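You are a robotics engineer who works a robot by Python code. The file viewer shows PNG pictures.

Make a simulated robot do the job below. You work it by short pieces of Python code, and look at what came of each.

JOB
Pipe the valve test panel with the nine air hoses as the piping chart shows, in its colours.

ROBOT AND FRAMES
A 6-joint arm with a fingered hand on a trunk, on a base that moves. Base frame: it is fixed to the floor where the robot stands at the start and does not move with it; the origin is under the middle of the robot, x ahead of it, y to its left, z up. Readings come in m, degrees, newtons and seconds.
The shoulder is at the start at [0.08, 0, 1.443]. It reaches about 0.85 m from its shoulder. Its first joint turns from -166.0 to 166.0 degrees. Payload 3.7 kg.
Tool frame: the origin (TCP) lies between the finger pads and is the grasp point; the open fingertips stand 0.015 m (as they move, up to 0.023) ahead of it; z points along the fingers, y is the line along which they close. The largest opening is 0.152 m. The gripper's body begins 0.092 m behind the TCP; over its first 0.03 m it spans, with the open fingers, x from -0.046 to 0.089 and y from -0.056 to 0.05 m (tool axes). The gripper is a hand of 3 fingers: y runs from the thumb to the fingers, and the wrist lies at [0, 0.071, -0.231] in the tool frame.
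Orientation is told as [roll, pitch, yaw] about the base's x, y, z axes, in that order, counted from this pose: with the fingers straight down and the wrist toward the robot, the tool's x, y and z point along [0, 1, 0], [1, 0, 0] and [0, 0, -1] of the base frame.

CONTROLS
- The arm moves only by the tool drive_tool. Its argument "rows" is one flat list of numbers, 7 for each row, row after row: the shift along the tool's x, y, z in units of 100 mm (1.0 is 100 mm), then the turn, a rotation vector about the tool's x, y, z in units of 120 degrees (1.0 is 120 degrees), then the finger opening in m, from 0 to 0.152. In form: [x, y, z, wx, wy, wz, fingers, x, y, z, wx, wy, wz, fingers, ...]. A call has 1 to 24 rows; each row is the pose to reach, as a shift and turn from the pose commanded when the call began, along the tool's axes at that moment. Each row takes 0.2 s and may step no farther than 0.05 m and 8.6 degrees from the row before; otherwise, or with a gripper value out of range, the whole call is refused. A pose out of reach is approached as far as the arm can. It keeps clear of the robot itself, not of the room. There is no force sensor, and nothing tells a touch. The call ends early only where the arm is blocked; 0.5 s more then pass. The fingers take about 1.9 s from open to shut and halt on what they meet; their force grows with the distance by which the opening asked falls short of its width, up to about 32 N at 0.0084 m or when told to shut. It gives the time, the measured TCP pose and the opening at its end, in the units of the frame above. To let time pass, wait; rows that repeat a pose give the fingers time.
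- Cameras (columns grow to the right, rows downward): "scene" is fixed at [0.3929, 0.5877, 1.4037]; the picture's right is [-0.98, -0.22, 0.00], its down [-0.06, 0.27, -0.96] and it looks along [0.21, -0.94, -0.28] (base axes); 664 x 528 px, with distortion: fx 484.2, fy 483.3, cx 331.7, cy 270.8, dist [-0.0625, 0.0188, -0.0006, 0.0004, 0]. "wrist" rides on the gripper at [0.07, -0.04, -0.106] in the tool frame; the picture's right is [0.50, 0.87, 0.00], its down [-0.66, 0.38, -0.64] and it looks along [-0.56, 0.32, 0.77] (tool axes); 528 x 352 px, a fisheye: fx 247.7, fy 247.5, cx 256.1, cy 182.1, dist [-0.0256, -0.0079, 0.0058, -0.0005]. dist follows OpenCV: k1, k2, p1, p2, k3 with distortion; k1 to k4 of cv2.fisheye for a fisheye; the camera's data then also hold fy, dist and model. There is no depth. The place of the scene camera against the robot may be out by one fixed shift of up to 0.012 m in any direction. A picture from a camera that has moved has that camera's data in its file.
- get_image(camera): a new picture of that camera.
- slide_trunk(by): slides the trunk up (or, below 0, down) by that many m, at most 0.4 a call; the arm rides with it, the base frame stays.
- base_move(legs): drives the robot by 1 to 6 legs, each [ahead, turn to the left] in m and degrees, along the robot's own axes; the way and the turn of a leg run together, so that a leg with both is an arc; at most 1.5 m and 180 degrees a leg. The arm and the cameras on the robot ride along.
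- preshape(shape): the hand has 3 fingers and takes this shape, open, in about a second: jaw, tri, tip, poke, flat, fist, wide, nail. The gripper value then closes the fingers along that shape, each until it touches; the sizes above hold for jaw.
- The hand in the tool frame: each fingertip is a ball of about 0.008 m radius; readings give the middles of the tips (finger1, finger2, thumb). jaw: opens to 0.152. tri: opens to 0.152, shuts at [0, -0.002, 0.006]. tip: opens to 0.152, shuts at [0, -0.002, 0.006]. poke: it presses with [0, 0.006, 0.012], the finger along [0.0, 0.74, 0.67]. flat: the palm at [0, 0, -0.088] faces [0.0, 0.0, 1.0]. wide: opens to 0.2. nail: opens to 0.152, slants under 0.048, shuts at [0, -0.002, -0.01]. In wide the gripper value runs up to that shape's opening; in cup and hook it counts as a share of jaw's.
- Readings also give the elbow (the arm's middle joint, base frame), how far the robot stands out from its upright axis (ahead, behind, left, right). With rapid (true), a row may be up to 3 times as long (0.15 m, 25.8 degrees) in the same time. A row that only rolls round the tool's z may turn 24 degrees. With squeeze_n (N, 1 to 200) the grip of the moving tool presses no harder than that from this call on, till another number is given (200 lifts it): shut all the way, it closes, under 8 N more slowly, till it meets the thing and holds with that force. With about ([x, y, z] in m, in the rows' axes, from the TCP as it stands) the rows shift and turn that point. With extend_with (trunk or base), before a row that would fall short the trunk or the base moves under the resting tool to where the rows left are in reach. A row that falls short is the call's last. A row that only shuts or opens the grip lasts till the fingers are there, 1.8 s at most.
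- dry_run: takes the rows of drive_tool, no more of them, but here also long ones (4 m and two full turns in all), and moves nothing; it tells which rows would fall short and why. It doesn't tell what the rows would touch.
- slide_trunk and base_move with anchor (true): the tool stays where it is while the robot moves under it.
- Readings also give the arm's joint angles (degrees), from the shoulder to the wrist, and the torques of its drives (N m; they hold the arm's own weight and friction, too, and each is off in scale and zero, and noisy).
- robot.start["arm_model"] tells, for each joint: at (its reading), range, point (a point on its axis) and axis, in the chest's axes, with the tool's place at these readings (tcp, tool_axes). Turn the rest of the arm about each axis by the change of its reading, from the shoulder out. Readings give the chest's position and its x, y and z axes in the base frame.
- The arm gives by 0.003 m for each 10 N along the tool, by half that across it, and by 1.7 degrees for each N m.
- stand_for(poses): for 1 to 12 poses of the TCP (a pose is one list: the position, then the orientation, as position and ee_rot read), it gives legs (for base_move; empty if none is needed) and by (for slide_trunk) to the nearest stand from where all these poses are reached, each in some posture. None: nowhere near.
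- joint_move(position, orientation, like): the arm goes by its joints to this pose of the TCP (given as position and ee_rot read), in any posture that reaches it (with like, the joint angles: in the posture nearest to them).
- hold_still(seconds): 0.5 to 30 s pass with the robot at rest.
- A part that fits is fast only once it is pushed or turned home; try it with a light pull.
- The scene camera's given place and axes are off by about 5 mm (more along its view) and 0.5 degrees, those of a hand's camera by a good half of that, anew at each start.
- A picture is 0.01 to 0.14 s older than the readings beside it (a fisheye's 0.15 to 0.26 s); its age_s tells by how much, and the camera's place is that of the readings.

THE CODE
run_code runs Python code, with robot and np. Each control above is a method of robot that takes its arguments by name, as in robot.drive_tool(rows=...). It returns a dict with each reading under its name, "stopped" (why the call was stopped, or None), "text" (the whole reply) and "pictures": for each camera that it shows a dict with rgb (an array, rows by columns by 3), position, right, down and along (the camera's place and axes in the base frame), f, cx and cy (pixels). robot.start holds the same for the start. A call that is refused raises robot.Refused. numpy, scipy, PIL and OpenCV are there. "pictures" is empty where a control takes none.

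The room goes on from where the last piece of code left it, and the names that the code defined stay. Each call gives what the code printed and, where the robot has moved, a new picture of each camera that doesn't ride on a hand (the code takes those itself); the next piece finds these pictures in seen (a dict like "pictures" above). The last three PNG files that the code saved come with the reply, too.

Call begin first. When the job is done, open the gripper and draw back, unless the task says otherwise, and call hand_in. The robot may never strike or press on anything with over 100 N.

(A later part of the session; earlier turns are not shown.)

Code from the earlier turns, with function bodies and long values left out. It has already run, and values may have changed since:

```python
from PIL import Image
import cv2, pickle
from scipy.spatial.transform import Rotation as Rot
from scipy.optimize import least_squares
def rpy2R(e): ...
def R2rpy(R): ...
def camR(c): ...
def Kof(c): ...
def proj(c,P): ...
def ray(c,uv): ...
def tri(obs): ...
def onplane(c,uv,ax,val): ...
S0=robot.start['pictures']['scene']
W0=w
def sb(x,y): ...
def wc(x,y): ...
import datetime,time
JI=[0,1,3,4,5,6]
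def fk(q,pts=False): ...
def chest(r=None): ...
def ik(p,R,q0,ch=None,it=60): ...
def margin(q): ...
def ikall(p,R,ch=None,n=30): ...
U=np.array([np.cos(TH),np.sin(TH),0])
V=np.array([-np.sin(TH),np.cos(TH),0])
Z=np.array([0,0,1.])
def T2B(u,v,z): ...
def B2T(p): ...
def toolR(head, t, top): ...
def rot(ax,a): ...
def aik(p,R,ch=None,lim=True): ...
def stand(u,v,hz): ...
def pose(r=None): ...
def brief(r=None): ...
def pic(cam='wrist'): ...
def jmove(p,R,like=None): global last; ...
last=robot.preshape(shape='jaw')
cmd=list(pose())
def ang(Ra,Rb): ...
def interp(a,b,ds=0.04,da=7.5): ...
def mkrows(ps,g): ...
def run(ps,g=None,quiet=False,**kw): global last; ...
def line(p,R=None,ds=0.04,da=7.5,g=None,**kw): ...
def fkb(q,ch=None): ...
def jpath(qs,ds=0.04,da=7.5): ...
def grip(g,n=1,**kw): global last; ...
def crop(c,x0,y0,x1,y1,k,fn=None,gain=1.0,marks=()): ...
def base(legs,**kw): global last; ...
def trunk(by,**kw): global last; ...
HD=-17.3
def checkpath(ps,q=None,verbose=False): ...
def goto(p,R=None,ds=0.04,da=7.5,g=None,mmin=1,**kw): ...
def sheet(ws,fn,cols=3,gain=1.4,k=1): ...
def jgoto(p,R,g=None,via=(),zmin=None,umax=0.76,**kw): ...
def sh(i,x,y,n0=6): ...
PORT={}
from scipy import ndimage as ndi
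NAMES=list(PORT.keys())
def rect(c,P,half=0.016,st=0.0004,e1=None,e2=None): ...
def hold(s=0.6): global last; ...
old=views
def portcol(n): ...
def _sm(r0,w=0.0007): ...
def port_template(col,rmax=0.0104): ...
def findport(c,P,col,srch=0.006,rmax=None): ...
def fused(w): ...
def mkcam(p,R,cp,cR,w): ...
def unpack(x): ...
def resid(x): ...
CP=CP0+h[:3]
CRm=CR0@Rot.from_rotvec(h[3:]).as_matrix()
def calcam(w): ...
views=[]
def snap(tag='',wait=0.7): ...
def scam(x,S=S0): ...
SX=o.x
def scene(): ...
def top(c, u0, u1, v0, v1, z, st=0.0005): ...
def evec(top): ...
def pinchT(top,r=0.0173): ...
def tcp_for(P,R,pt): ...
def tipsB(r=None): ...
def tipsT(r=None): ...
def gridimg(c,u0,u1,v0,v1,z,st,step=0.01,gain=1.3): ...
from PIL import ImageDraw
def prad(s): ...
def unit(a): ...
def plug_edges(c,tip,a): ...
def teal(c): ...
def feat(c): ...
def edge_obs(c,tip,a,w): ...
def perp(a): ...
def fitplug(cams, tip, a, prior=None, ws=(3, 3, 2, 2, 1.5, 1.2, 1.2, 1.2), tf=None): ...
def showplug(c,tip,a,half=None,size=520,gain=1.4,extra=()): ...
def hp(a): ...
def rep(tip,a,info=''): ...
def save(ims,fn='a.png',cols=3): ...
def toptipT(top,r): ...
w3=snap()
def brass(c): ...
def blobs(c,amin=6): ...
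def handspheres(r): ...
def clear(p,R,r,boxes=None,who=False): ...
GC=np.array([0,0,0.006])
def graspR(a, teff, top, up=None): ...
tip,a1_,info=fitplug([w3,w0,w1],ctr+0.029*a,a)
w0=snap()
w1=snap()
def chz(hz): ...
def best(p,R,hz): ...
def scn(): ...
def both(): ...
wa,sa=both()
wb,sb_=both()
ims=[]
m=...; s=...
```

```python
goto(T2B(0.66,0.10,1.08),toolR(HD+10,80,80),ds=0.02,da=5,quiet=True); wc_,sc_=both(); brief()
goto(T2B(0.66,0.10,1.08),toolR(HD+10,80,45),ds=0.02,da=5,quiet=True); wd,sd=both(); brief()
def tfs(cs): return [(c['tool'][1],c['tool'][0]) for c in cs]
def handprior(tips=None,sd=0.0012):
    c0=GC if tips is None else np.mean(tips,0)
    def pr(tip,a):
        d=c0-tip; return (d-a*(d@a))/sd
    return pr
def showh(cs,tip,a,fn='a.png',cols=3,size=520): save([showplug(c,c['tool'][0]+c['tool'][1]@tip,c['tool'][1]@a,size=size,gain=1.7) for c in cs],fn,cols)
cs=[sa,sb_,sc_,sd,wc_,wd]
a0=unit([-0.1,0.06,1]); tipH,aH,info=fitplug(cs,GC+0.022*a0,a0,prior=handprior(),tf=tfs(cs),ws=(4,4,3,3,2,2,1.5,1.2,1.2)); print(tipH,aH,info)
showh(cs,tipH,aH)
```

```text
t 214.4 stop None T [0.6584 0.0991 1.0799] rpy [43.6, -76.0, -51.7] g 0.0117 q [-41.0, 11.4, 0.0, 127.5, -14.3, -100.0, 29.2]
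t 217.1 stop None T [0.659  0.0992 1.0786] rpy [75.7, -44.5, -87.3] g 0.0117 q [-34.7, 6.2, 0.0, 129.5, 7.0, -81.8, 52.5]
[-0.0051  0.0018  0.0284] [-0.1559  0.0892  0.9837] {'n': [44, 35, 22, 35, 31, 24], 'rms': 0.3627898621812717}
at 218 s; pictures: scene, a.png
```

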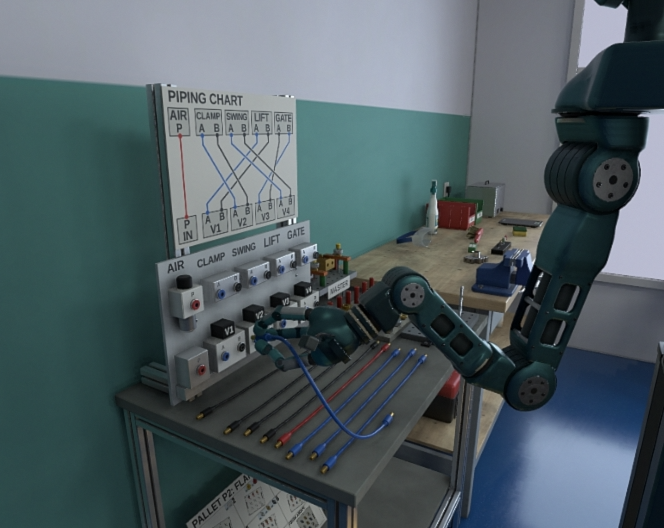

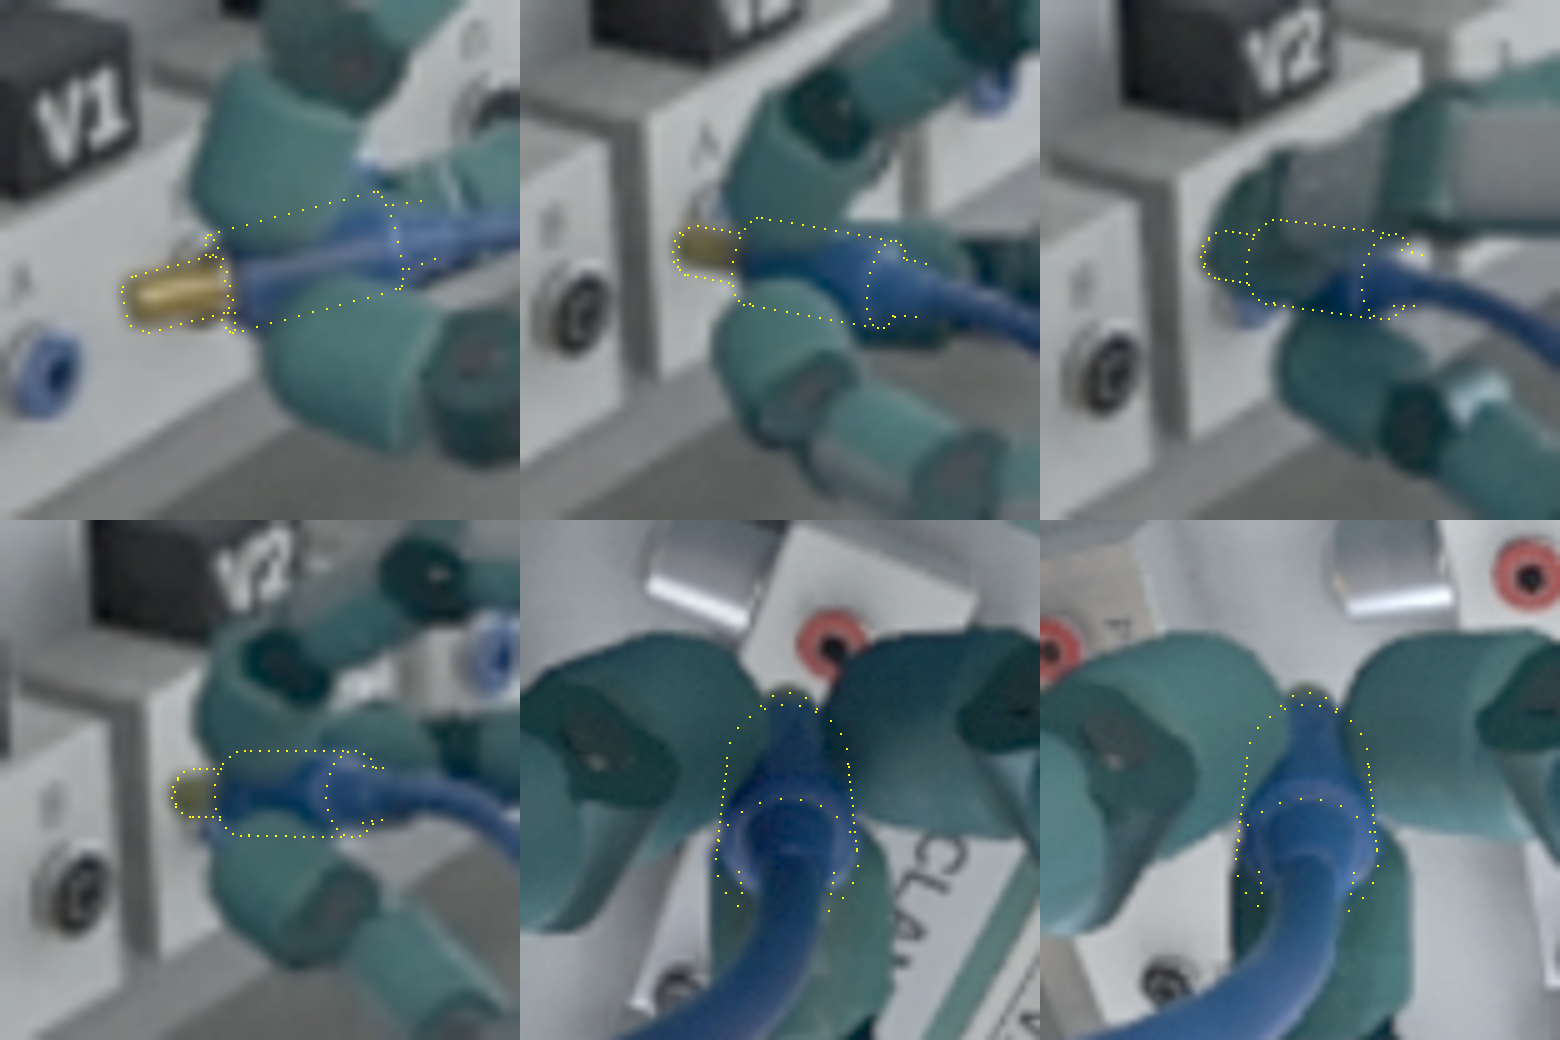

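```python
# scene camera: ports + plugs on the table (fitted from wrist views)
pl=[]
for (u,v) in [(0.515,0.086),(0.5515,0.1015),(0.585,0.0815),(0.622,0.102),(0.658,0.086)]:
    t_,a_,i_=fitplug([views[k] for k in(1,2,3,4,5)],T2B(u,v,0.8575),V); rep(t_,a_,i_); pl.append((t_,a_))
so=[]
S0c=scam(SX)
for n in NAMES:
    r=findport(S0c,PORT[n],portcol(n),srch=0.002)
    if r and portcol(n)!='k': so.append((n,r[0],r[1],r[2]))
print([(a[0],round(a[3],2),(a[1]-proj(S0c,PORT[a[0]])[0]).round(2).tolist()) for a in so])
feat(S0); teal(S0)
x=SX.copy()
for it in range(4):
    E=[edge_obs(scam(x),t_,a_,1.5) for t_,a_ in pl]
    o=least_squares(lambda x:np.r_[((proj(scam(x),[PORT[a[0]] for a in so])-np.array([a[1] for a in so]))/0.12).ravel(),np.concatenate([((proj(scam(x),X)*nn).sum(1)-oo)*np.sqrt(wt)/1.0 for X,nn,oo,wt in E]),x[:3]/0.007,x[3:]/np.radians(0.5)],x,x_scale=0.001,loss='soft_l1'); x=o.x
print(x[:3]*1000,np.degrees(x[3:]),(o.fun[:2*len(so)]*0.12).round(2)); SX=x
save([showplug(scam(SX),*pl[k]) for k in(0,2,4)])
for v in(-0.33,-0.225,-0.12,-0.015):
  for hd in(-30,0,30):
    print(v,hd,[[best(T2B(0.52,v,1.03),toolR(HD+hd,80,tp),hz) for hz in(1.47,1.34)] for tp in(30,150)])
```

```text
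tip [0.5154 0.0857 0.8573] head/pitch (88.1, 4.6) {'n': [71, 11, 69, 73, 58], 'rms': 0.43624337330843777}
tip [0.5517 0.1013 0.8572] head/pitch (88.2, 2.0) {'n': [69, 52, 30, 71, 75], 'rms': 0.4957908624479479}
tip [0.586  0.0808 0.8571] head/pitch (88.7, 1.8) {'n': [74, 65, 79, 71, 65], 'rms': 0.533501109371671}
tip [0.6229 0.1013 0.8566] head/pitch (89.4, 1.3) {'n': [69, 63, 71, 78, 70], 'rms': 0.47230327901719366}
tip [0.6588 0.0853 0.8567] head/pitch (89.5, 1.6) {'n': [66, 71, 75, 50, 53], 'rms': 0.44456083338676605}
[('V3A', 0.78, [-0.23, -0.03]), ('V2A', 0.88, [-0.05, -0.01]), ('V1A', 0.86, [0.03, -0.03]), ('IN', 0.89, [-0.02, -0.04]), ('GATEA', 0.79, [-0.02, 0.03]), ('LIFTA', 0.82, [-0.16, 0.03]), ('SWINGA', 0.9, [0.03, -0.01]), ('CLAMPA', 0.95, [-0.01, -0.02]), ('AIR', 0.88, [-0.02, 0.08])]
[-2.8322  0.1699  4.2396] [-0.0914 -0.0421 -0.0357] [ 0.13 -0.01 -0.01 -0.03 -0.05 -0.03  0.05 -0.03 -0.12  0.    0.04  0.01 -0.11  0.05 -0.01  0.06  0.04 -0.03]
-0.33 -30 [[[60, -26, 114, 62, -70, -9], [60, -23, 141, 56, -85, 17]], [[8, -27, 115, -61, -63, 6], [8, -25, 142, -53, -80, -20]]]
-0.33 0 [[[74, -7, 100, 62, -110, -25], None], [[59, -26, 114, 36, -31, -113], [59, -24, 142, 21, -58, -93]]]
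-0.33 30 [[None, None], [[73, -8, 101, 60, -69, -148], [73, -4, 126, 54, -85, -123]]]
-0.225 -30 [[[15, -37, 119, 47, -28, 19], None], [[-32, -23, 112, -63, -100, 23], [-32, -20, 139, -71, -112, -5]]]
-0.225 0 [[[62, -24, 113, 63, -99, -23], [62, -21, 140, 70, -111, 6]], [[12, -37, 119, -51, -32, -13], None]]
-0.225 30 [[None, None], [[62, -24, 113, 58, -57, -145], [62, -22, 140, 47, -75, -119]]]
-0.12 -30 [[[-49, -31, 117, -56, -45, 140], [-49, -30, 145, -40, -65, 114]], [None, None]]
-0.12 0 [[[24, -36, 119, 64, -62, -11], None], [[-50, -30, 116, -63, -87, 20], [-50, -29, 144, -65, -100, -6]]]
-0.12 30 [[[46, -18, 109, 62, -112, -27], None], [[22, -37, 119, 31, -22, -108], None]]
-0.015 -30 [[[-69, -16, 107, -59, -65, 147], [-69, -12, 133, -52, -82, 121]], [None, None]]
-0.015 0 [[[-44, -32, 117, -14, -22, 88], [-44, -32, 146, -7, -51, 80]], [[-69, -15, 107, -63, -107, 24], None]]
-0.015 30 [[[13, -27, 115, 63, -81, -15], [13, -25, 142, 62, -95, 11]], [[-46, -32, 117, -61, -56, 5], [-46, -31, 145, -50, -73, -22]]]
at 218 s; pictures: a.png
```

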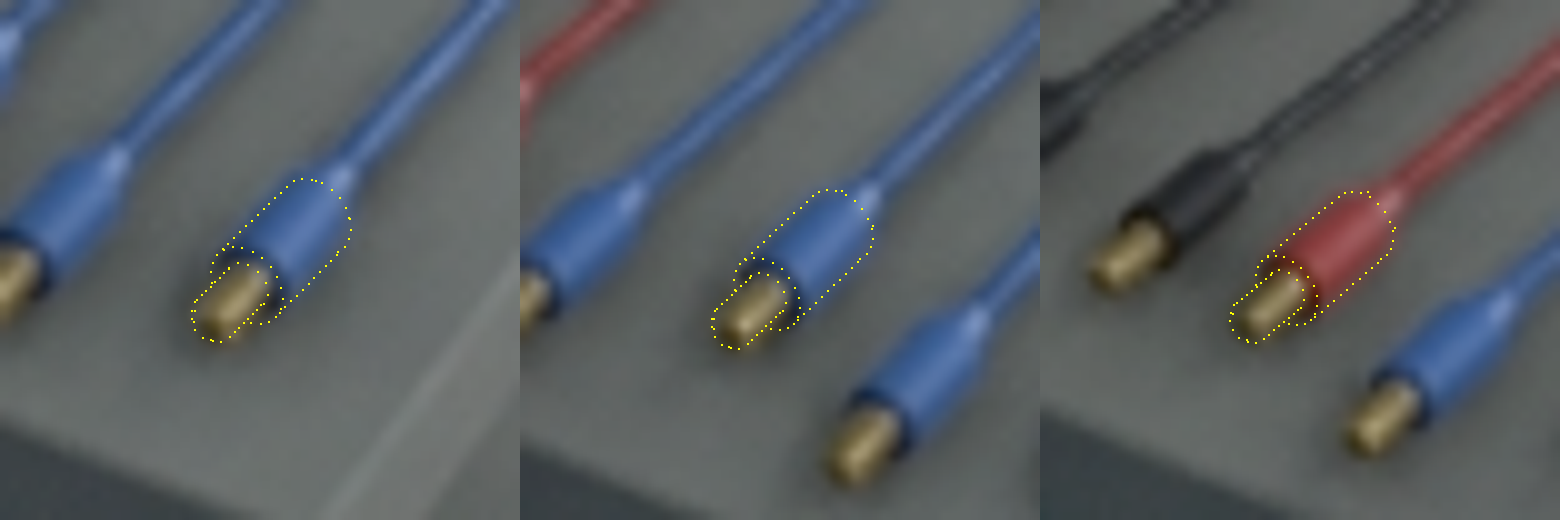

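```python
def plugpose(P,adir,roll,tH=None,aH_=None):
    # tool pose that puts the held plug's tip at P with its axis along adir; the tool direction 'roll' (deg in the tool's xy) points up
    tH=tipH if tH is None else tH; ah=aH if aH_ is None else aH_
    e=np.array([np.cos(np.radians(roll)),np.sin(np.radians(roll)),0]); n=unit(e-ah*(e@ah)); A=np.array([ah,n,np.cross(ah,n)]).T
    adir=unit(adir); nb=unit(Z-adir*adir[2]); B=np.array([adir,nb,np.cross(adir,nb)]).T; R=B@A.T
    return np.array(P)-R@tH,R
trunk(0.11)
for roll in(45,70,100,130): print(roll,[best(*plugpose(P,U,roll),1.452) for P in(T2B(0.74,-0.1,1.30),T2B(0.74,-0.33,1.30),T2B(0.74,-0.33,1.05))],best(*plugpose(PORT['V4A'],U,roll),1.35))
```

```text
chest [0.0927, -0.1868, 1.4499] None
t 223.8 stop None T [0.6598 0.0976 1.1893] rpy [75.8, -44.0, -87.2] g 0.0118 q [-34.6, 6.4, 0.0, 129.6, 7.3, -82.1, 52.8]
45 [[9, 13, 138, 43, -95, 29], [46, 27, 113, 70, -106, 9], [46, 14, 75, 65, -85, -38]] [36, 35, 38, 69, -70, -48]
70 [[4, 19, 141, 25, -111, 16], [43, 29, 120, 52, -113, -6], [43, 11, 87, 48, -79, -44]] [33, 29, 59, 48, -65, -46]
100 [None, None, [37, 6, 98, 26, -68, -51]] [28, 23, 72, 22, -57, -46]
130 [None, [30, 26, 134, 1, -108, -53], [30, 1, 103, 1, -53, -55]] [22, 19, 78, -7, -46, -44]
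at 224 s; pictures: scene
```

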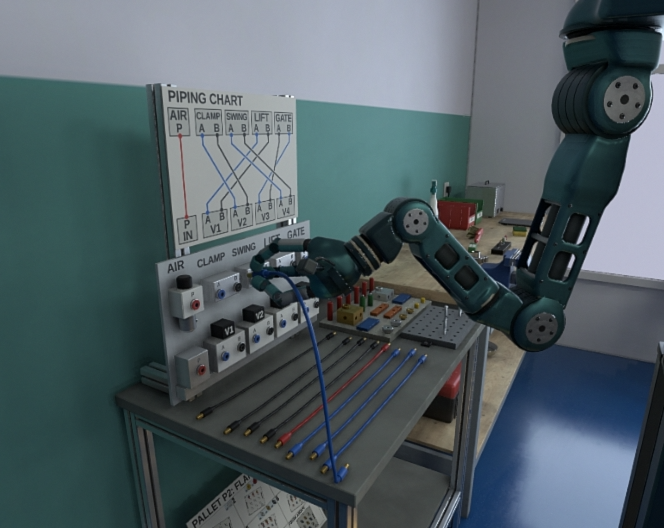

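```python
goto(*plugpose(T2B(0.72,0.08,1.30),U,45),ds=0.02,da=5,quiet=True)
goto(*plugpose(T2B(0.75,-0.12,1.30),U,45),ds=0.02,da=5,quiet=True)
goto(*plugpose(T2B(0.74,-0.33,1.30),U,45),ds=0.02,da=5,quiet=True)
base([[-0.19,0]])
hold(1.5); s1=scene()
goto(cmd[0]-0.25*Z,ds=0.02,quiet=True); s2=scene()
save([s1['rgb'],s2['rgb']])
```

```text
base T [-0.0433 -0.1512  0.    ] -16.9 None
t 237.5 stop None T [ 0.5236 -0.331   1.3005] rpy [93.8, -45.5, -100.2] g 0.0112 q [46.1, 26.4, 0.0, 114.6, 70.2, -106.1, 9.7]
at 243 s; pictures: scene, a.png
```

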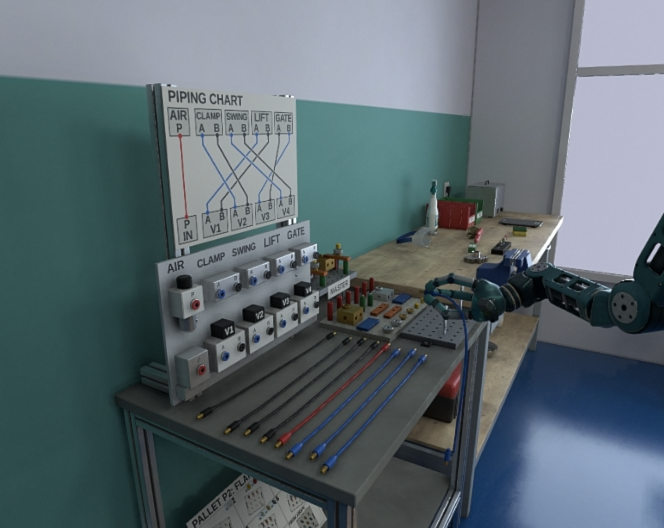

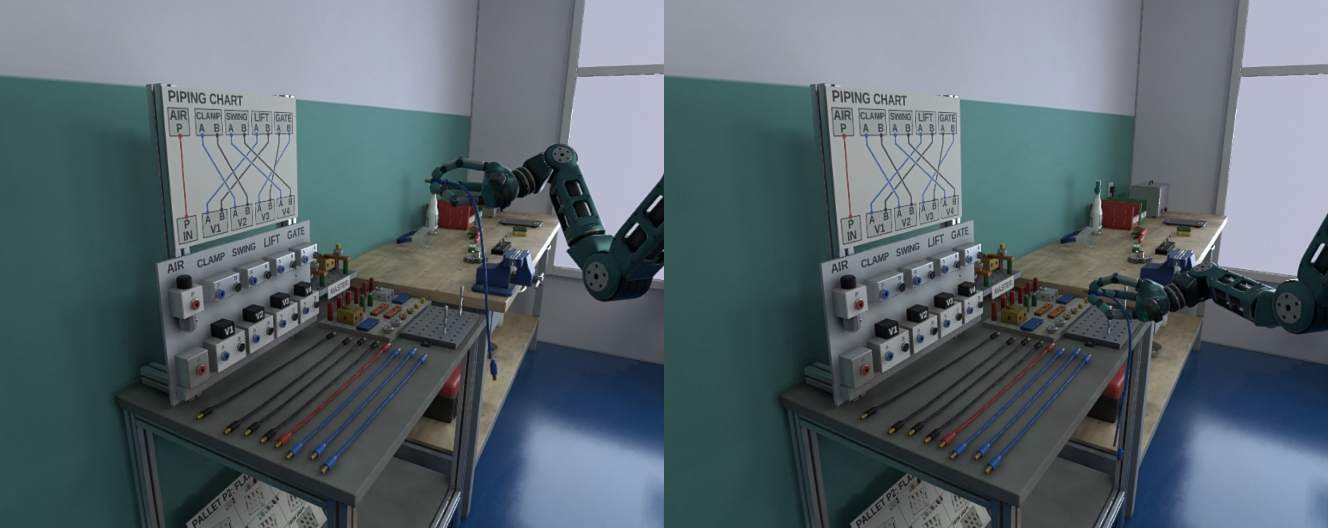

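```python
S0c=scam(SX)
print('pin1',B2T(tri([(S0c,sb(1226,385)),(W0,wc(627,232))])[0]),'pin2',B2T(tri([(S0c,sb(1290,305)),(W0,wc(548,289))])[0]))
print('plate corners',[B2T(onplane(S0c,sb(*a),2,0.8505)) for a in[(1265,555),(1030,505),(1000,527),(718,470)]])
def armpts(p,R,q=None,hz=None):
    ch=chest() if hz is None else chz(hz); s=aik(p,R,ch); q=np.array(last['joint angles']); q=min(s,key=lambda a:np.abs(a-q).sum())
    _,_,P,A=fk(q,True); return np.array([B2T(ch[0]+ch[1]@x) for x in P[[2,4]]])
base([[0.19,0]])
for roll in(45,70,100): print(roll,armpts(*plugpose(PORT['V4A']-0.1*U,U,roll),hz=1.35).tolist())
```

```text
pin1 [ 0.5198 -0.525   0.9441] pin2 [ 0.5107 -0.6524  0.9644]
plate corners [array([ 0.4962, -0.4949,  0.8505]), array([ 0.663 , -0.4928,  0.8505]), array([ 0.6665, -0.4486,  0.8505]), array([ 0.8847, -0.4368,  0.8505])]
base T [ 0.1479 -0.1487  0.    ] -16.7 None
t 249.0 stop None T [ 0.7083 -0.3292  1.0543] rpy [94.3, -45.7, -100.7] g 0.0112 q [46.0, 13.6, 0.0, 76.4, 65.1, -85.4, -37.5]
45 [[0.3177380301666788, -0.24052302517777263, 1.0335972470810453], [0.5063651577083654, -0.4189488857273931, 0.985510386397175]]
70 [[0.3060126025175119, -0.22202109548561605, 1.025634088446104], [0.5063782369045315, -0.39388607620390087, 1.019021593254609]]
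100 [[0.29076415336938416, -0.1980654605825829, 1.0177274710042883], [0.5063919137159656, -0.3486790328416969, 1.0411238753346232]]
at 249 s; pictures: scene
```

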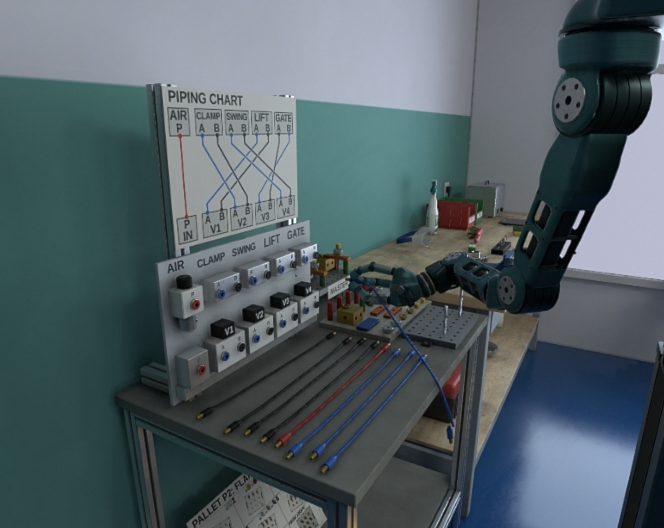

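```python
FULL=set()
def localize(w,verbose=False):
    ob=[]
    for n in NAMES:
        if n in FULL: continue
        d=PORT[n]-w['position']; D=np.linalg.norm(d); uv=proj(w,PORT[n])[0]
        if d@U/D<0.5 or not(12<uv[0]<516 and 12<uv[1]<340): continue
        r=findport(w,PORT[n],portcol(n),srch=0.004)
        if r and r[1]>0.72 and r[2]>(0.75 if portcol(n)=='k' else 0.9): ob.append((n,r[0]))
    p,R=w['tool']
    if not ob: return w,[]
    def cam(x): return mkcam(p+x[:3],Rot.from_rotvec(x[3:]).as_matrix()@R,CP,CRm,w)
    o=least_squares(lambda x:np.r_[((proj(cam(x),[PORT[a[0]] for a in ob])-np.array([a[1] for a in ob]))/0.15).ravel(),x[:3]/0.0006,x[3:]/np.radians(0.08)],np.zeros(6),x_scale=0.001,loss='soft_l1')
    c=cam(o.x); c['tool']=(p+o.x[:3],Rot.from_rotvec(o.x[3:]).as_matrix()@R)
    if verbose: print('   loc',[a[0] for a in ob],(B2T(o.x[:3])*1000).round(2),np.degrees(o.x[3:]).round(2),'res',np.abs(o.fun[:-6]*0.15).max().round(2))
    return c,ob
def look(verbose=True):
    w=snap(); w,ob=localize(w,verbose); s=scene(); s['tool']=w['tool']; return w,s
def rel(n,tool,tH=None,ah=None):
    p,R=tool; t=p+R@(tipH if tH is None else tH); a=R@(aH if ah is None else ah)
    return (B2T(t-PORT[n])*1000).round(2),hp(a)
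trunk(-0.09)
goto(*plugpose(PORT['V4A']-0.06*U,U,35),ds=0.02,quiet=True)
goto(*plugpose(PORT['V4A']-0.025*U,U,35),ds=0.01,quiet=True)
w,s=look(); print(rel('V4A',w['tool']))
cs2=[w,s]
t2,a2_,info=fitplug(cs2,tipH,aH,prior=handprior(),tf=tfs(cs2)); print(t2,a2_,info, rel('V4A',w['tool'],t2,a2_))
showh(cs2,t2,a2_,size=780)
sheet([w],'b.png',1,k=2)
```

```text
chest [0.0946, -0.1875, 1.3598] None
t 254.7 stop None T [ 0.7107 -0.3303  0.9629] rpy [94.1, -45.5, -100.5] g 0.0112 q [46.0, 13.5, 0.0, 76.6, 65.0, -85.4, -37.4]
   loc ['V3B', 'GATEB'] [ 0.03  0.11 -0.46] [0.02 0.   0.  ] res 0.02
(array([-25.43,   0.67,  -0.94]), (-0.3, 0.0))
[-0.0061  0.0018  0.0302] [-0.1482  0.1264  0.9808] {'n': [26, 33], 'rms': 0.2945599880475161} (array([-23.53,   0.39,  -1.59]), (-1.8, 1.6))
at 261 s; pictures: scene, a.png, b.png
```

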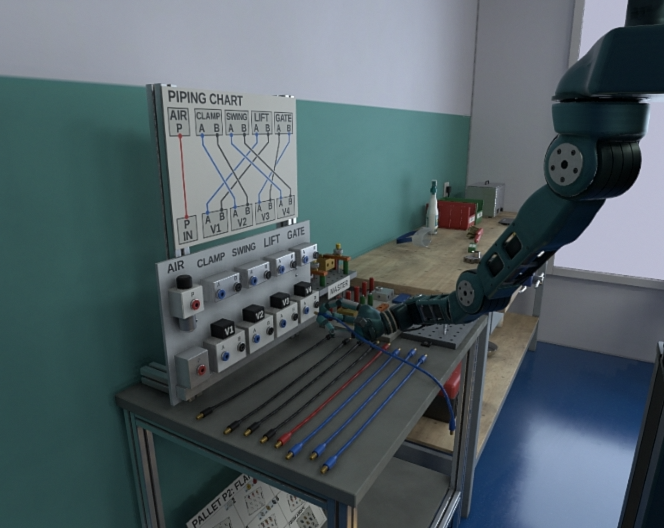

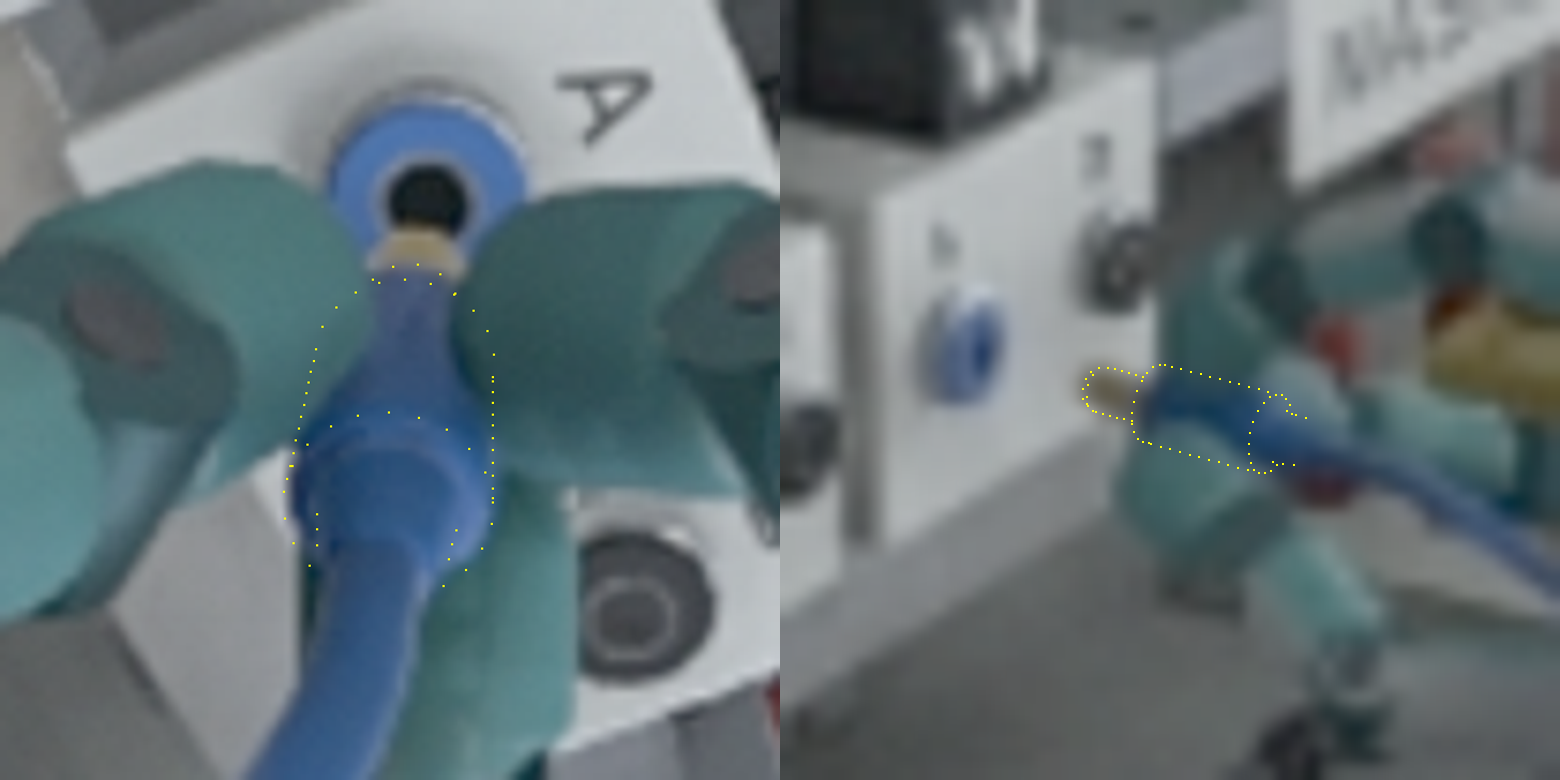

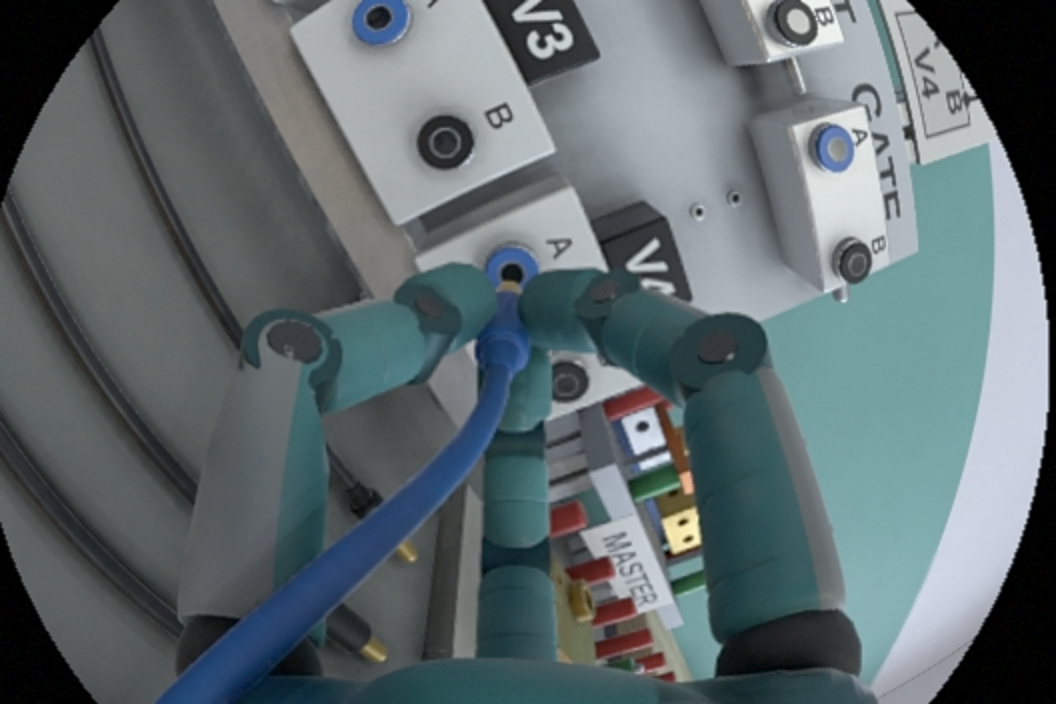

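```python
def yellow(c):
    if 'yel' not in c:
        f=cv2.GaussianBlur(c['rgb'].astype(np.float32),(0,0),0.5); r,g,b=f[...,0],f[...,1],f[...,2]
        y=(np.minimum(r,g*1.25)-b)/(r+g+b+40)*3
        c['yel']=np.clip((y-0.03)/0.15,0,1)*(r<g*1.6)
    return c['yel']
def silh(c,tip,a,x0,y0,n,ss=3):
    # label picture: 1 nipple, 2 sleeve and relief
    vd=tip-np.array(c['position']); n1,b1=perp(a); ph=np.arange(16)*np.pi/8; cir=np.cos(ph)[:,None]*n1+np.sin(ph)[:,None]*b1
    rings=[(0,0.003),(0.0015,0.004),(0.013,0.004),(0.013,0.007),(0.037,0.007),(0.037,0.0048),(0.045,0.004)]
    uv=proj(c,np.vstack([tip-s*a+r*cir for s,r in rings])); uv=((uv+0.5-[x0,y0])*ss-0.5)*16
    parts=[(uv[:48],1),(uv[48:80],2),(uv[80:],2)]
    if vd@a<0: parts=parts[::-1]
    im=np.zeros((n*ss,n*ss),np.uint8)
    for q,l in parts: cv2.fillConvexPoly(im,cv2.convexHull(q.astype(np.int32)),l,8,4)
    return im
def score(cams,tip,a,tf,anchor=None):
    sc=0
    for c,(R,t) in zip(cams,tf):
        T,A=R@tip+t,R@a; X,nn,o,wt=edge_obs(c,T,A,1.2); e=(proj(c,X)*nn).sum(1)-o
        sc+=(wt*np.exp(-e**2/0.5)).sum()
        m=proj(c,R@anchor+t if anchor is not None else T)[0]; h=16 if c['model']=='fisheye' else 8; x0,y0=int(m[0])-h,int(m[1])-h
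        H,W=c['rgb'].shape[:2]
        if x0<0 or y0<0 or x0+2*h>W or y0+2*h>H: continue
        nip=cv2.resize((silh(c,T,A,x0,y0,2*h)==1).astype(np.float32),(2*h,2*h),interpolation=cv2.INTER_AREA)
        y=yellow(c)[y0:y0+2*h,x0:x0+2*h]; ok=1-teal(c)[y0:y0+2*h,x0:x0+2*h]
        sc+=(nip*((y>0)*y*1.3-0.3*ok)).sum()*(0.4 if c['model']=='fisheye' else 0.6)
    return sc
def fithand(cs,tH=None,ah=None,verbose=True,wide=True):
    tH=tipH if tH is None else tH; ah=aH if ah is None else ah; tf=tfs(cs); tips=cs[0]['tips'] if 'tips' in cs[0] else None
    c0=GC if tips is None else 0.5*(GC+tips.mean(0)); L=(tH-c0)@ah; cand=[]; e=evec('f2'); sv=np.cross([0,0,1.],e)
    for dl in([-0.004,-0.002,0,0.002,0.004,0.006] if wide else [-0.001,0.001]):
        for d1 in(np.arange(-0.3,0.31,0.075) if wide else [-0.08,0,0.08]):
            for d2 in(np.arange(-0.225,0.23,0.075) if wide else [-0.08,0,0.08]):
                a=unit(ah+d1*e+d2*sv); t=c0+(L+dl)*a; cand.append((score(cs,t,a,tf,tH),t,a))
    cand.sort(key=lambda x:-x[0]); out=[]
    for sc,t,a in cand[:6]+[(0,tH,ah)]:
        t,a,info=fitplug(cs,t,a,prior=handprior([c0]),tf=tf,ws=(2,1.5,1.2,1.2)); out.append((score(cs,t,a,tf,tH),t,a,info))
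    out.sort(key=lambda x:-x[0])
    if verbose:
        for o in out[:3]: print('   fit',round(o[0],1),(o[1]*1000).round(1),o[2].round(3),o[3])
    return out[0][1],out[0][2]
t0=time.time(); t2,a2_=fithand(cs2); print(time.time()-t0,rel('V4A',w['tool'],t2,a2_),tipsT().tolist())
showh(cs2,t2,a2_,size=780)
```

```text
fit 47.9 [-1.9 -0.1 29.5] [-0.022  0.036  0.999] {'n': [19, 33], 'rms': 0.2524036519073155}
   fit 46.6 [-1.9 -0.3 29.1] [-0.033  0.015  0.999] {'n': [19, 33], 'rms': 0.22519139074156816}
   fit 45.8 [-1.6 -0.5 28.9] [-0.003 -0.015  1.   ] {'n': [15, 33], 'rms': 0.22563352804194323}
5.17125678062439 (array([-25.05,   4.14,   0.63]), (6.7, 4.5)) [[9.700000000000001, 5.1000000000000005, 5.4], [-10.6, 6.5, 5.2], [0.1, -14.6, 5.8999999999999995]]
at 261 s; pictures: a.png
```

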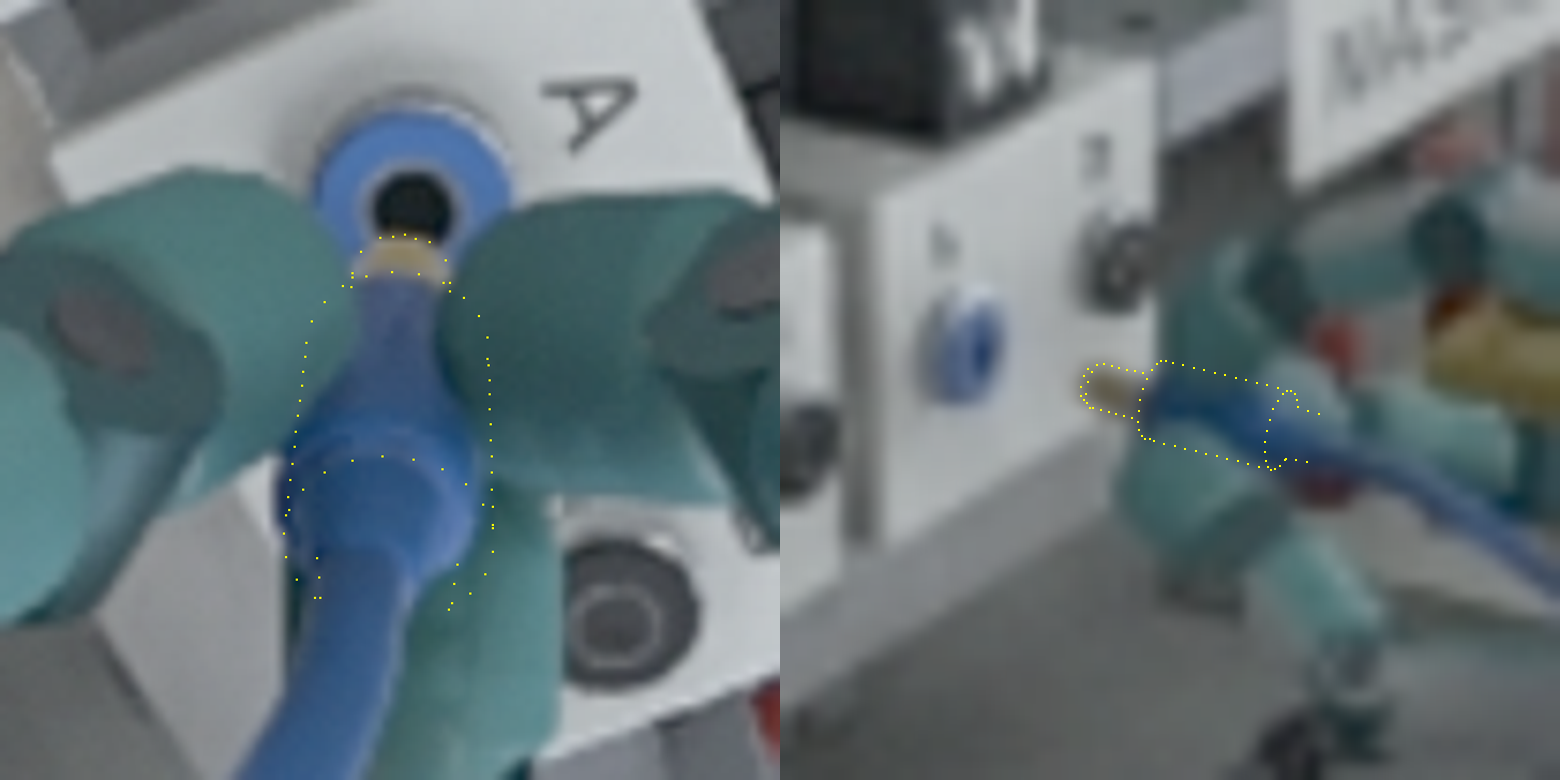

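```python
t_,a_,i_=fitplug([w3],T2B(0.555,0.1015,0.8572),V,prior=lambda t,a:np.array([(t[2]-0.857)/0.0002,(a[2]-0.02)/0.01])); rep(t_,a_,i_)
def plugrect(c,t_,a_,st=0.00005):
    n=unit(np.cross(a_,t_-0.02*a_-c['position'])); A,B=np.meshgrid(np.arange(-0.005,0.055,st),np.arange(-0.012,0.012,st))
    uv=proj(c,t_-A.reshape(-1,1)*a_+B.reshape(-1,1)*n).astype(np.float32); im=Image.fromarray(cv2.remap(c['rgb'],uv[:,0].reshape(A.shape),uv[:,1].reshape(A.shape),cv2.INTER_CUBIC)); d=ImageDraw.Draw(im)
    for s_ in range(0,51,1): x=(s_/1000+0.005)/st; d.line([x,0,x,20 if s_%5==0 else 8],fill='yellow')
    for s_ in range(-10,11): y=(s_/1000+0.012)/st; d.line([0,y,20 if s_%5==0 else 8,y],fill='yellow')
    print('view angle',np.degrees(np.arccos(unit(t_-0.02*a_-c['position'])@a_)))
    return np.array(im)
Image.fromarray(np.vstack([plugrect(w3,t_,a_),plugrect(views[5],*pl[1])])).save('a.png')
save([showplug(w3,t_,a_,size=780),showplug(views[1],*pl[1],size=780)],'b.png')
```

```text
tip [0.5546 0.1028 0.8569] head/pitch (83.2, 1.6) {'n': [66], 'rms': 0.5257303789779397}
view angle 109.73905628121679
view angle 83.76019939270871
at 261 s; pictures: a.png, b.png
```

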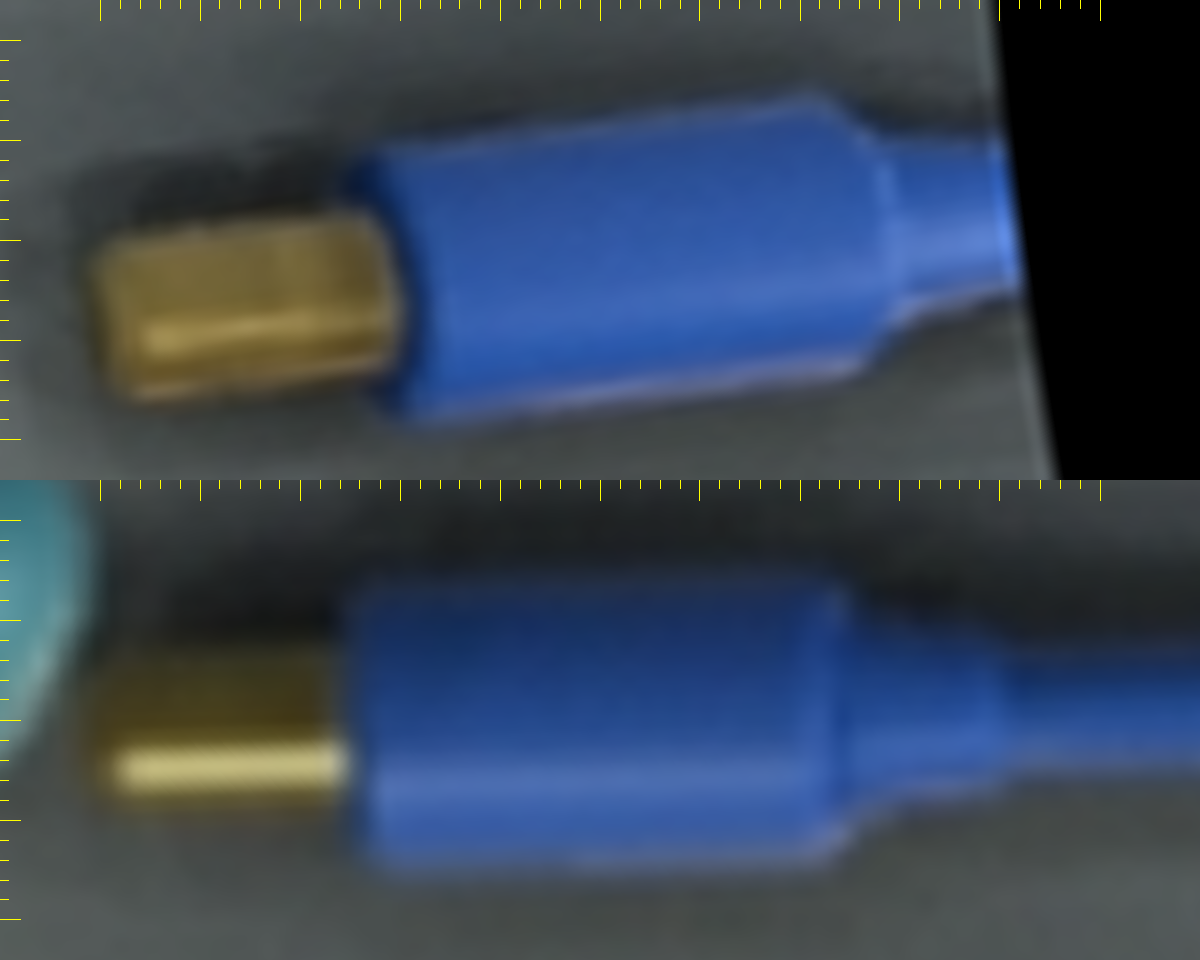

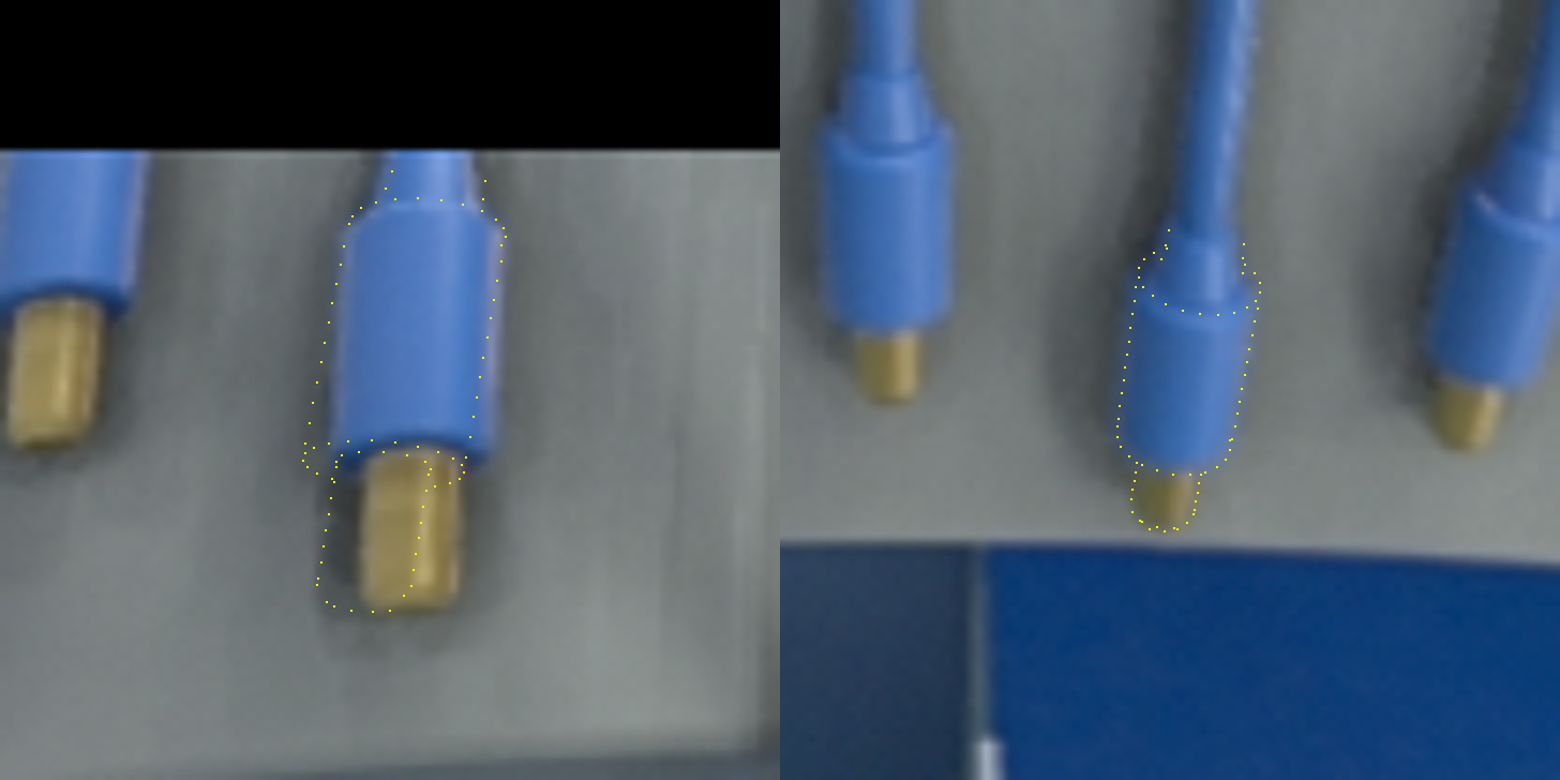

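```python
SEG=[(0.0,0.0008,0.0033,0.0040),(0.0008,0.013,0.004,0.004),(0.013,0.0136,0.0064,0.007),(0.0136,0.0364,0.007,0.007),(0.0364,0.037,0.007,0.0064),(0.037,0.045,0.0050,0.0040)]
def occluders(c):
    if 'occ' not in c:
        S=[]
        if 'tool' in c and 'tips' in c:
            p,R=c['tool']
            for t in c['tips']:
                r=np.hypot(t[0],t[1]); e=np.array([t[0],t[1],0])/r; d=r-0.016; ez=np.array([0,0,1.])
                J=[(np.array(t),0.0098),((r+0.019-0.12*d)*e+(0.001-0.2*d)*ez,0.012),((0.054+0.3*d)*e-0.033*ez,0.012),(0.038*e-0.09*ez,0.013)]
                for (p0,r0),(p1,r1) in zip(J[:-1],J[1:]):
                    for k in np.linspace(0,1,6): S.append((*(p+R@(p0+(p1-p0)*k)),r0+(r1-r0)*min(1,k*2)))
        c['occ']=np.array(S)
    return c['occ']
def plug_edges(c,tip,a):
    C=np.array(c['position']); vd=unit(tip-0.02*a-C); n=unit(np.cross(a,vd)); b=np.cross(a,n); fr=vd@a<0
    ss=np.r_[np.arange(0.002,0.0126,0.0015),np.arange(0.0145,0.036,0.002),0.0385,0.040,0.0415,0.043,0.0445]; rr=prad(ss)
    X=[tip-ss[:,None]*a+sg*rr[:,None]*n for sg in(1,-1)]; T=[np.tile(a,(len(ss),1))]*2; K=[(ss>0.013)*1]*2
    for s,r,N,k in[(0.0004,0.0038,20,0),(0.0133,0.0068,26,2),(0.0367,0.0068,30,3),(0.013,0.0041,12,4),(0.045,0.004,14,5)]:
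        if (k==4 and not fr) or (k==5 and (fr or c['model']!='fisheye')): continue
        ph=np.arange(N)*2*np.pi/N+0.05; d=np.cos(ph)[:,None]*n+np.sin(ph)[:,None]*b; m=np.ones(N,bool); far=d@vd>0
        if k==0: m=far if fr else ~far
        if k==5: m=~far
        X.append((tip-s*a+r*d)[m]); T.append((-np.sin(ph)[:,None]*n+np.cos(ph)[:,None]*b)[m]); K.append(np.full(m.sum(),k))
    X=np.vstack(X);T=np.vstack(T);K=np.concatenate(K)
    D=C-X; D/=np.linalg.norm(D,axis=1)[:,None]; Q=X[:,None]+D[:,None]*np.arange(0.001,0.05,0.001)[None,:,None]-tip
    s=-Q@a; rr=np.linalg.norm(Q+s[...,None]*a,axis=2); vis=~((rr<prad(s)-0.0003).any(1))
    S=occluders(c)
    if len(S):
        O=S[None,:,:3]-X[:,None]; tt=np.maximum((O*D[:,None]).sum(2),0); vis&=~(np.linalg.norm(O-tt[...,None]*D[:,None],axis=2)<S[None,:,3]).any(1)
    return X[vis],T[vis],K[vis]
def edge_obs(c,tip,a,w):
    X,T,K=plug_edges(c,tip,a)
    if len(X)==0: return tip[None],np.zeros((1,2)),np.zeros(1),np.zeros(1)
    uv=proj(c,X); t=proj(c,X+T*1e-4)-uv; nt=np.linalg.norm(t,axis=1); t/=nt[:,None]+1e-12; nn=np.c_[-t[:,1],t[:,0]]
    ds=np.arange(-w-0.5,w+0.51,0.25); v=0
    for o in(-0.7,0,0.7):
        Q=uv[:,None]+o*t[:,None]+nn[:,None]*ds[None,:,None]
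        v=v+np.stack([ndi.map_coordinates(f,[Q[...,1],Q[...,0]],order=3,prefilter=False,mode='nearest') for f in feat(c)],-1)/3
    gv=(v[:,4:]-v[:,:-4]); g=np.linalg.norm(gv,axis=2); dd=ds[2:-2]
    sc=g*np.exp(-(dd/(w*1.2))**2/2); i=sc.argmax(1); ok=(i>0)&(i<len(dd)-1); i=np.clip(i,1,len(dd)-2); k=np.arange(len(i))
    den=g[k,i-1]-2*g[k,i]+g[k,i+1]; off=np.clip(0.5*(g[k,i-1]-g[k,i+1])/np.where(den<-1e-6,den,-1e9),-2,2); e=dd[i]+off*0.25
    H,W=c['rgb'].shape[:2]; ok&=(uv[:,0]>2)&(uv[:,1]>2)&(uv[:,0]<W-3)&(uv[:,1]<H-3)
    wt=np.clip((g[k,i]-3)/np.where((K==3)|(K==5),8,16),0,1)*ok*np.where(K==0,1.5,1)
    return X,nn,(nn*uv).sum(1)+e,wt
def look(verbose=True):
    w=snap(); w,ob=localize(w,verbose); s=scene(); s['tool']=w['tool']; s['tips']=w['tips']; return w,s
s['tips']=w['tips']
for c in cs2: c.pop('occ',None)
t2,a2_=fithand(cs2); print(rel('V4A',w['tool'],t2,a2_))
showh(cs2,t2,a2_,size=780)
```

```text
fit 89.4 [-2.5  0.  29.7] [-0.038  0.036  0.999] {'n': [44, 61], 'rms': 0.46398126394437494}
   fit 88.6 [-2.5  0.  29.4] [-0.082  0.054  0.995] {'n': [41, 58], 'rms': 0.44827247796154174}
   fit 84.1 [-2.3 -0.1 29. ] [-0.091  0.021  0.996] {'n': [43, 53], 'rms': 0.46981428069479}
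(array([-24.71,   3.77,   0.24]), (6.2, 3.8))
at 261 s; pictures: a.png
```

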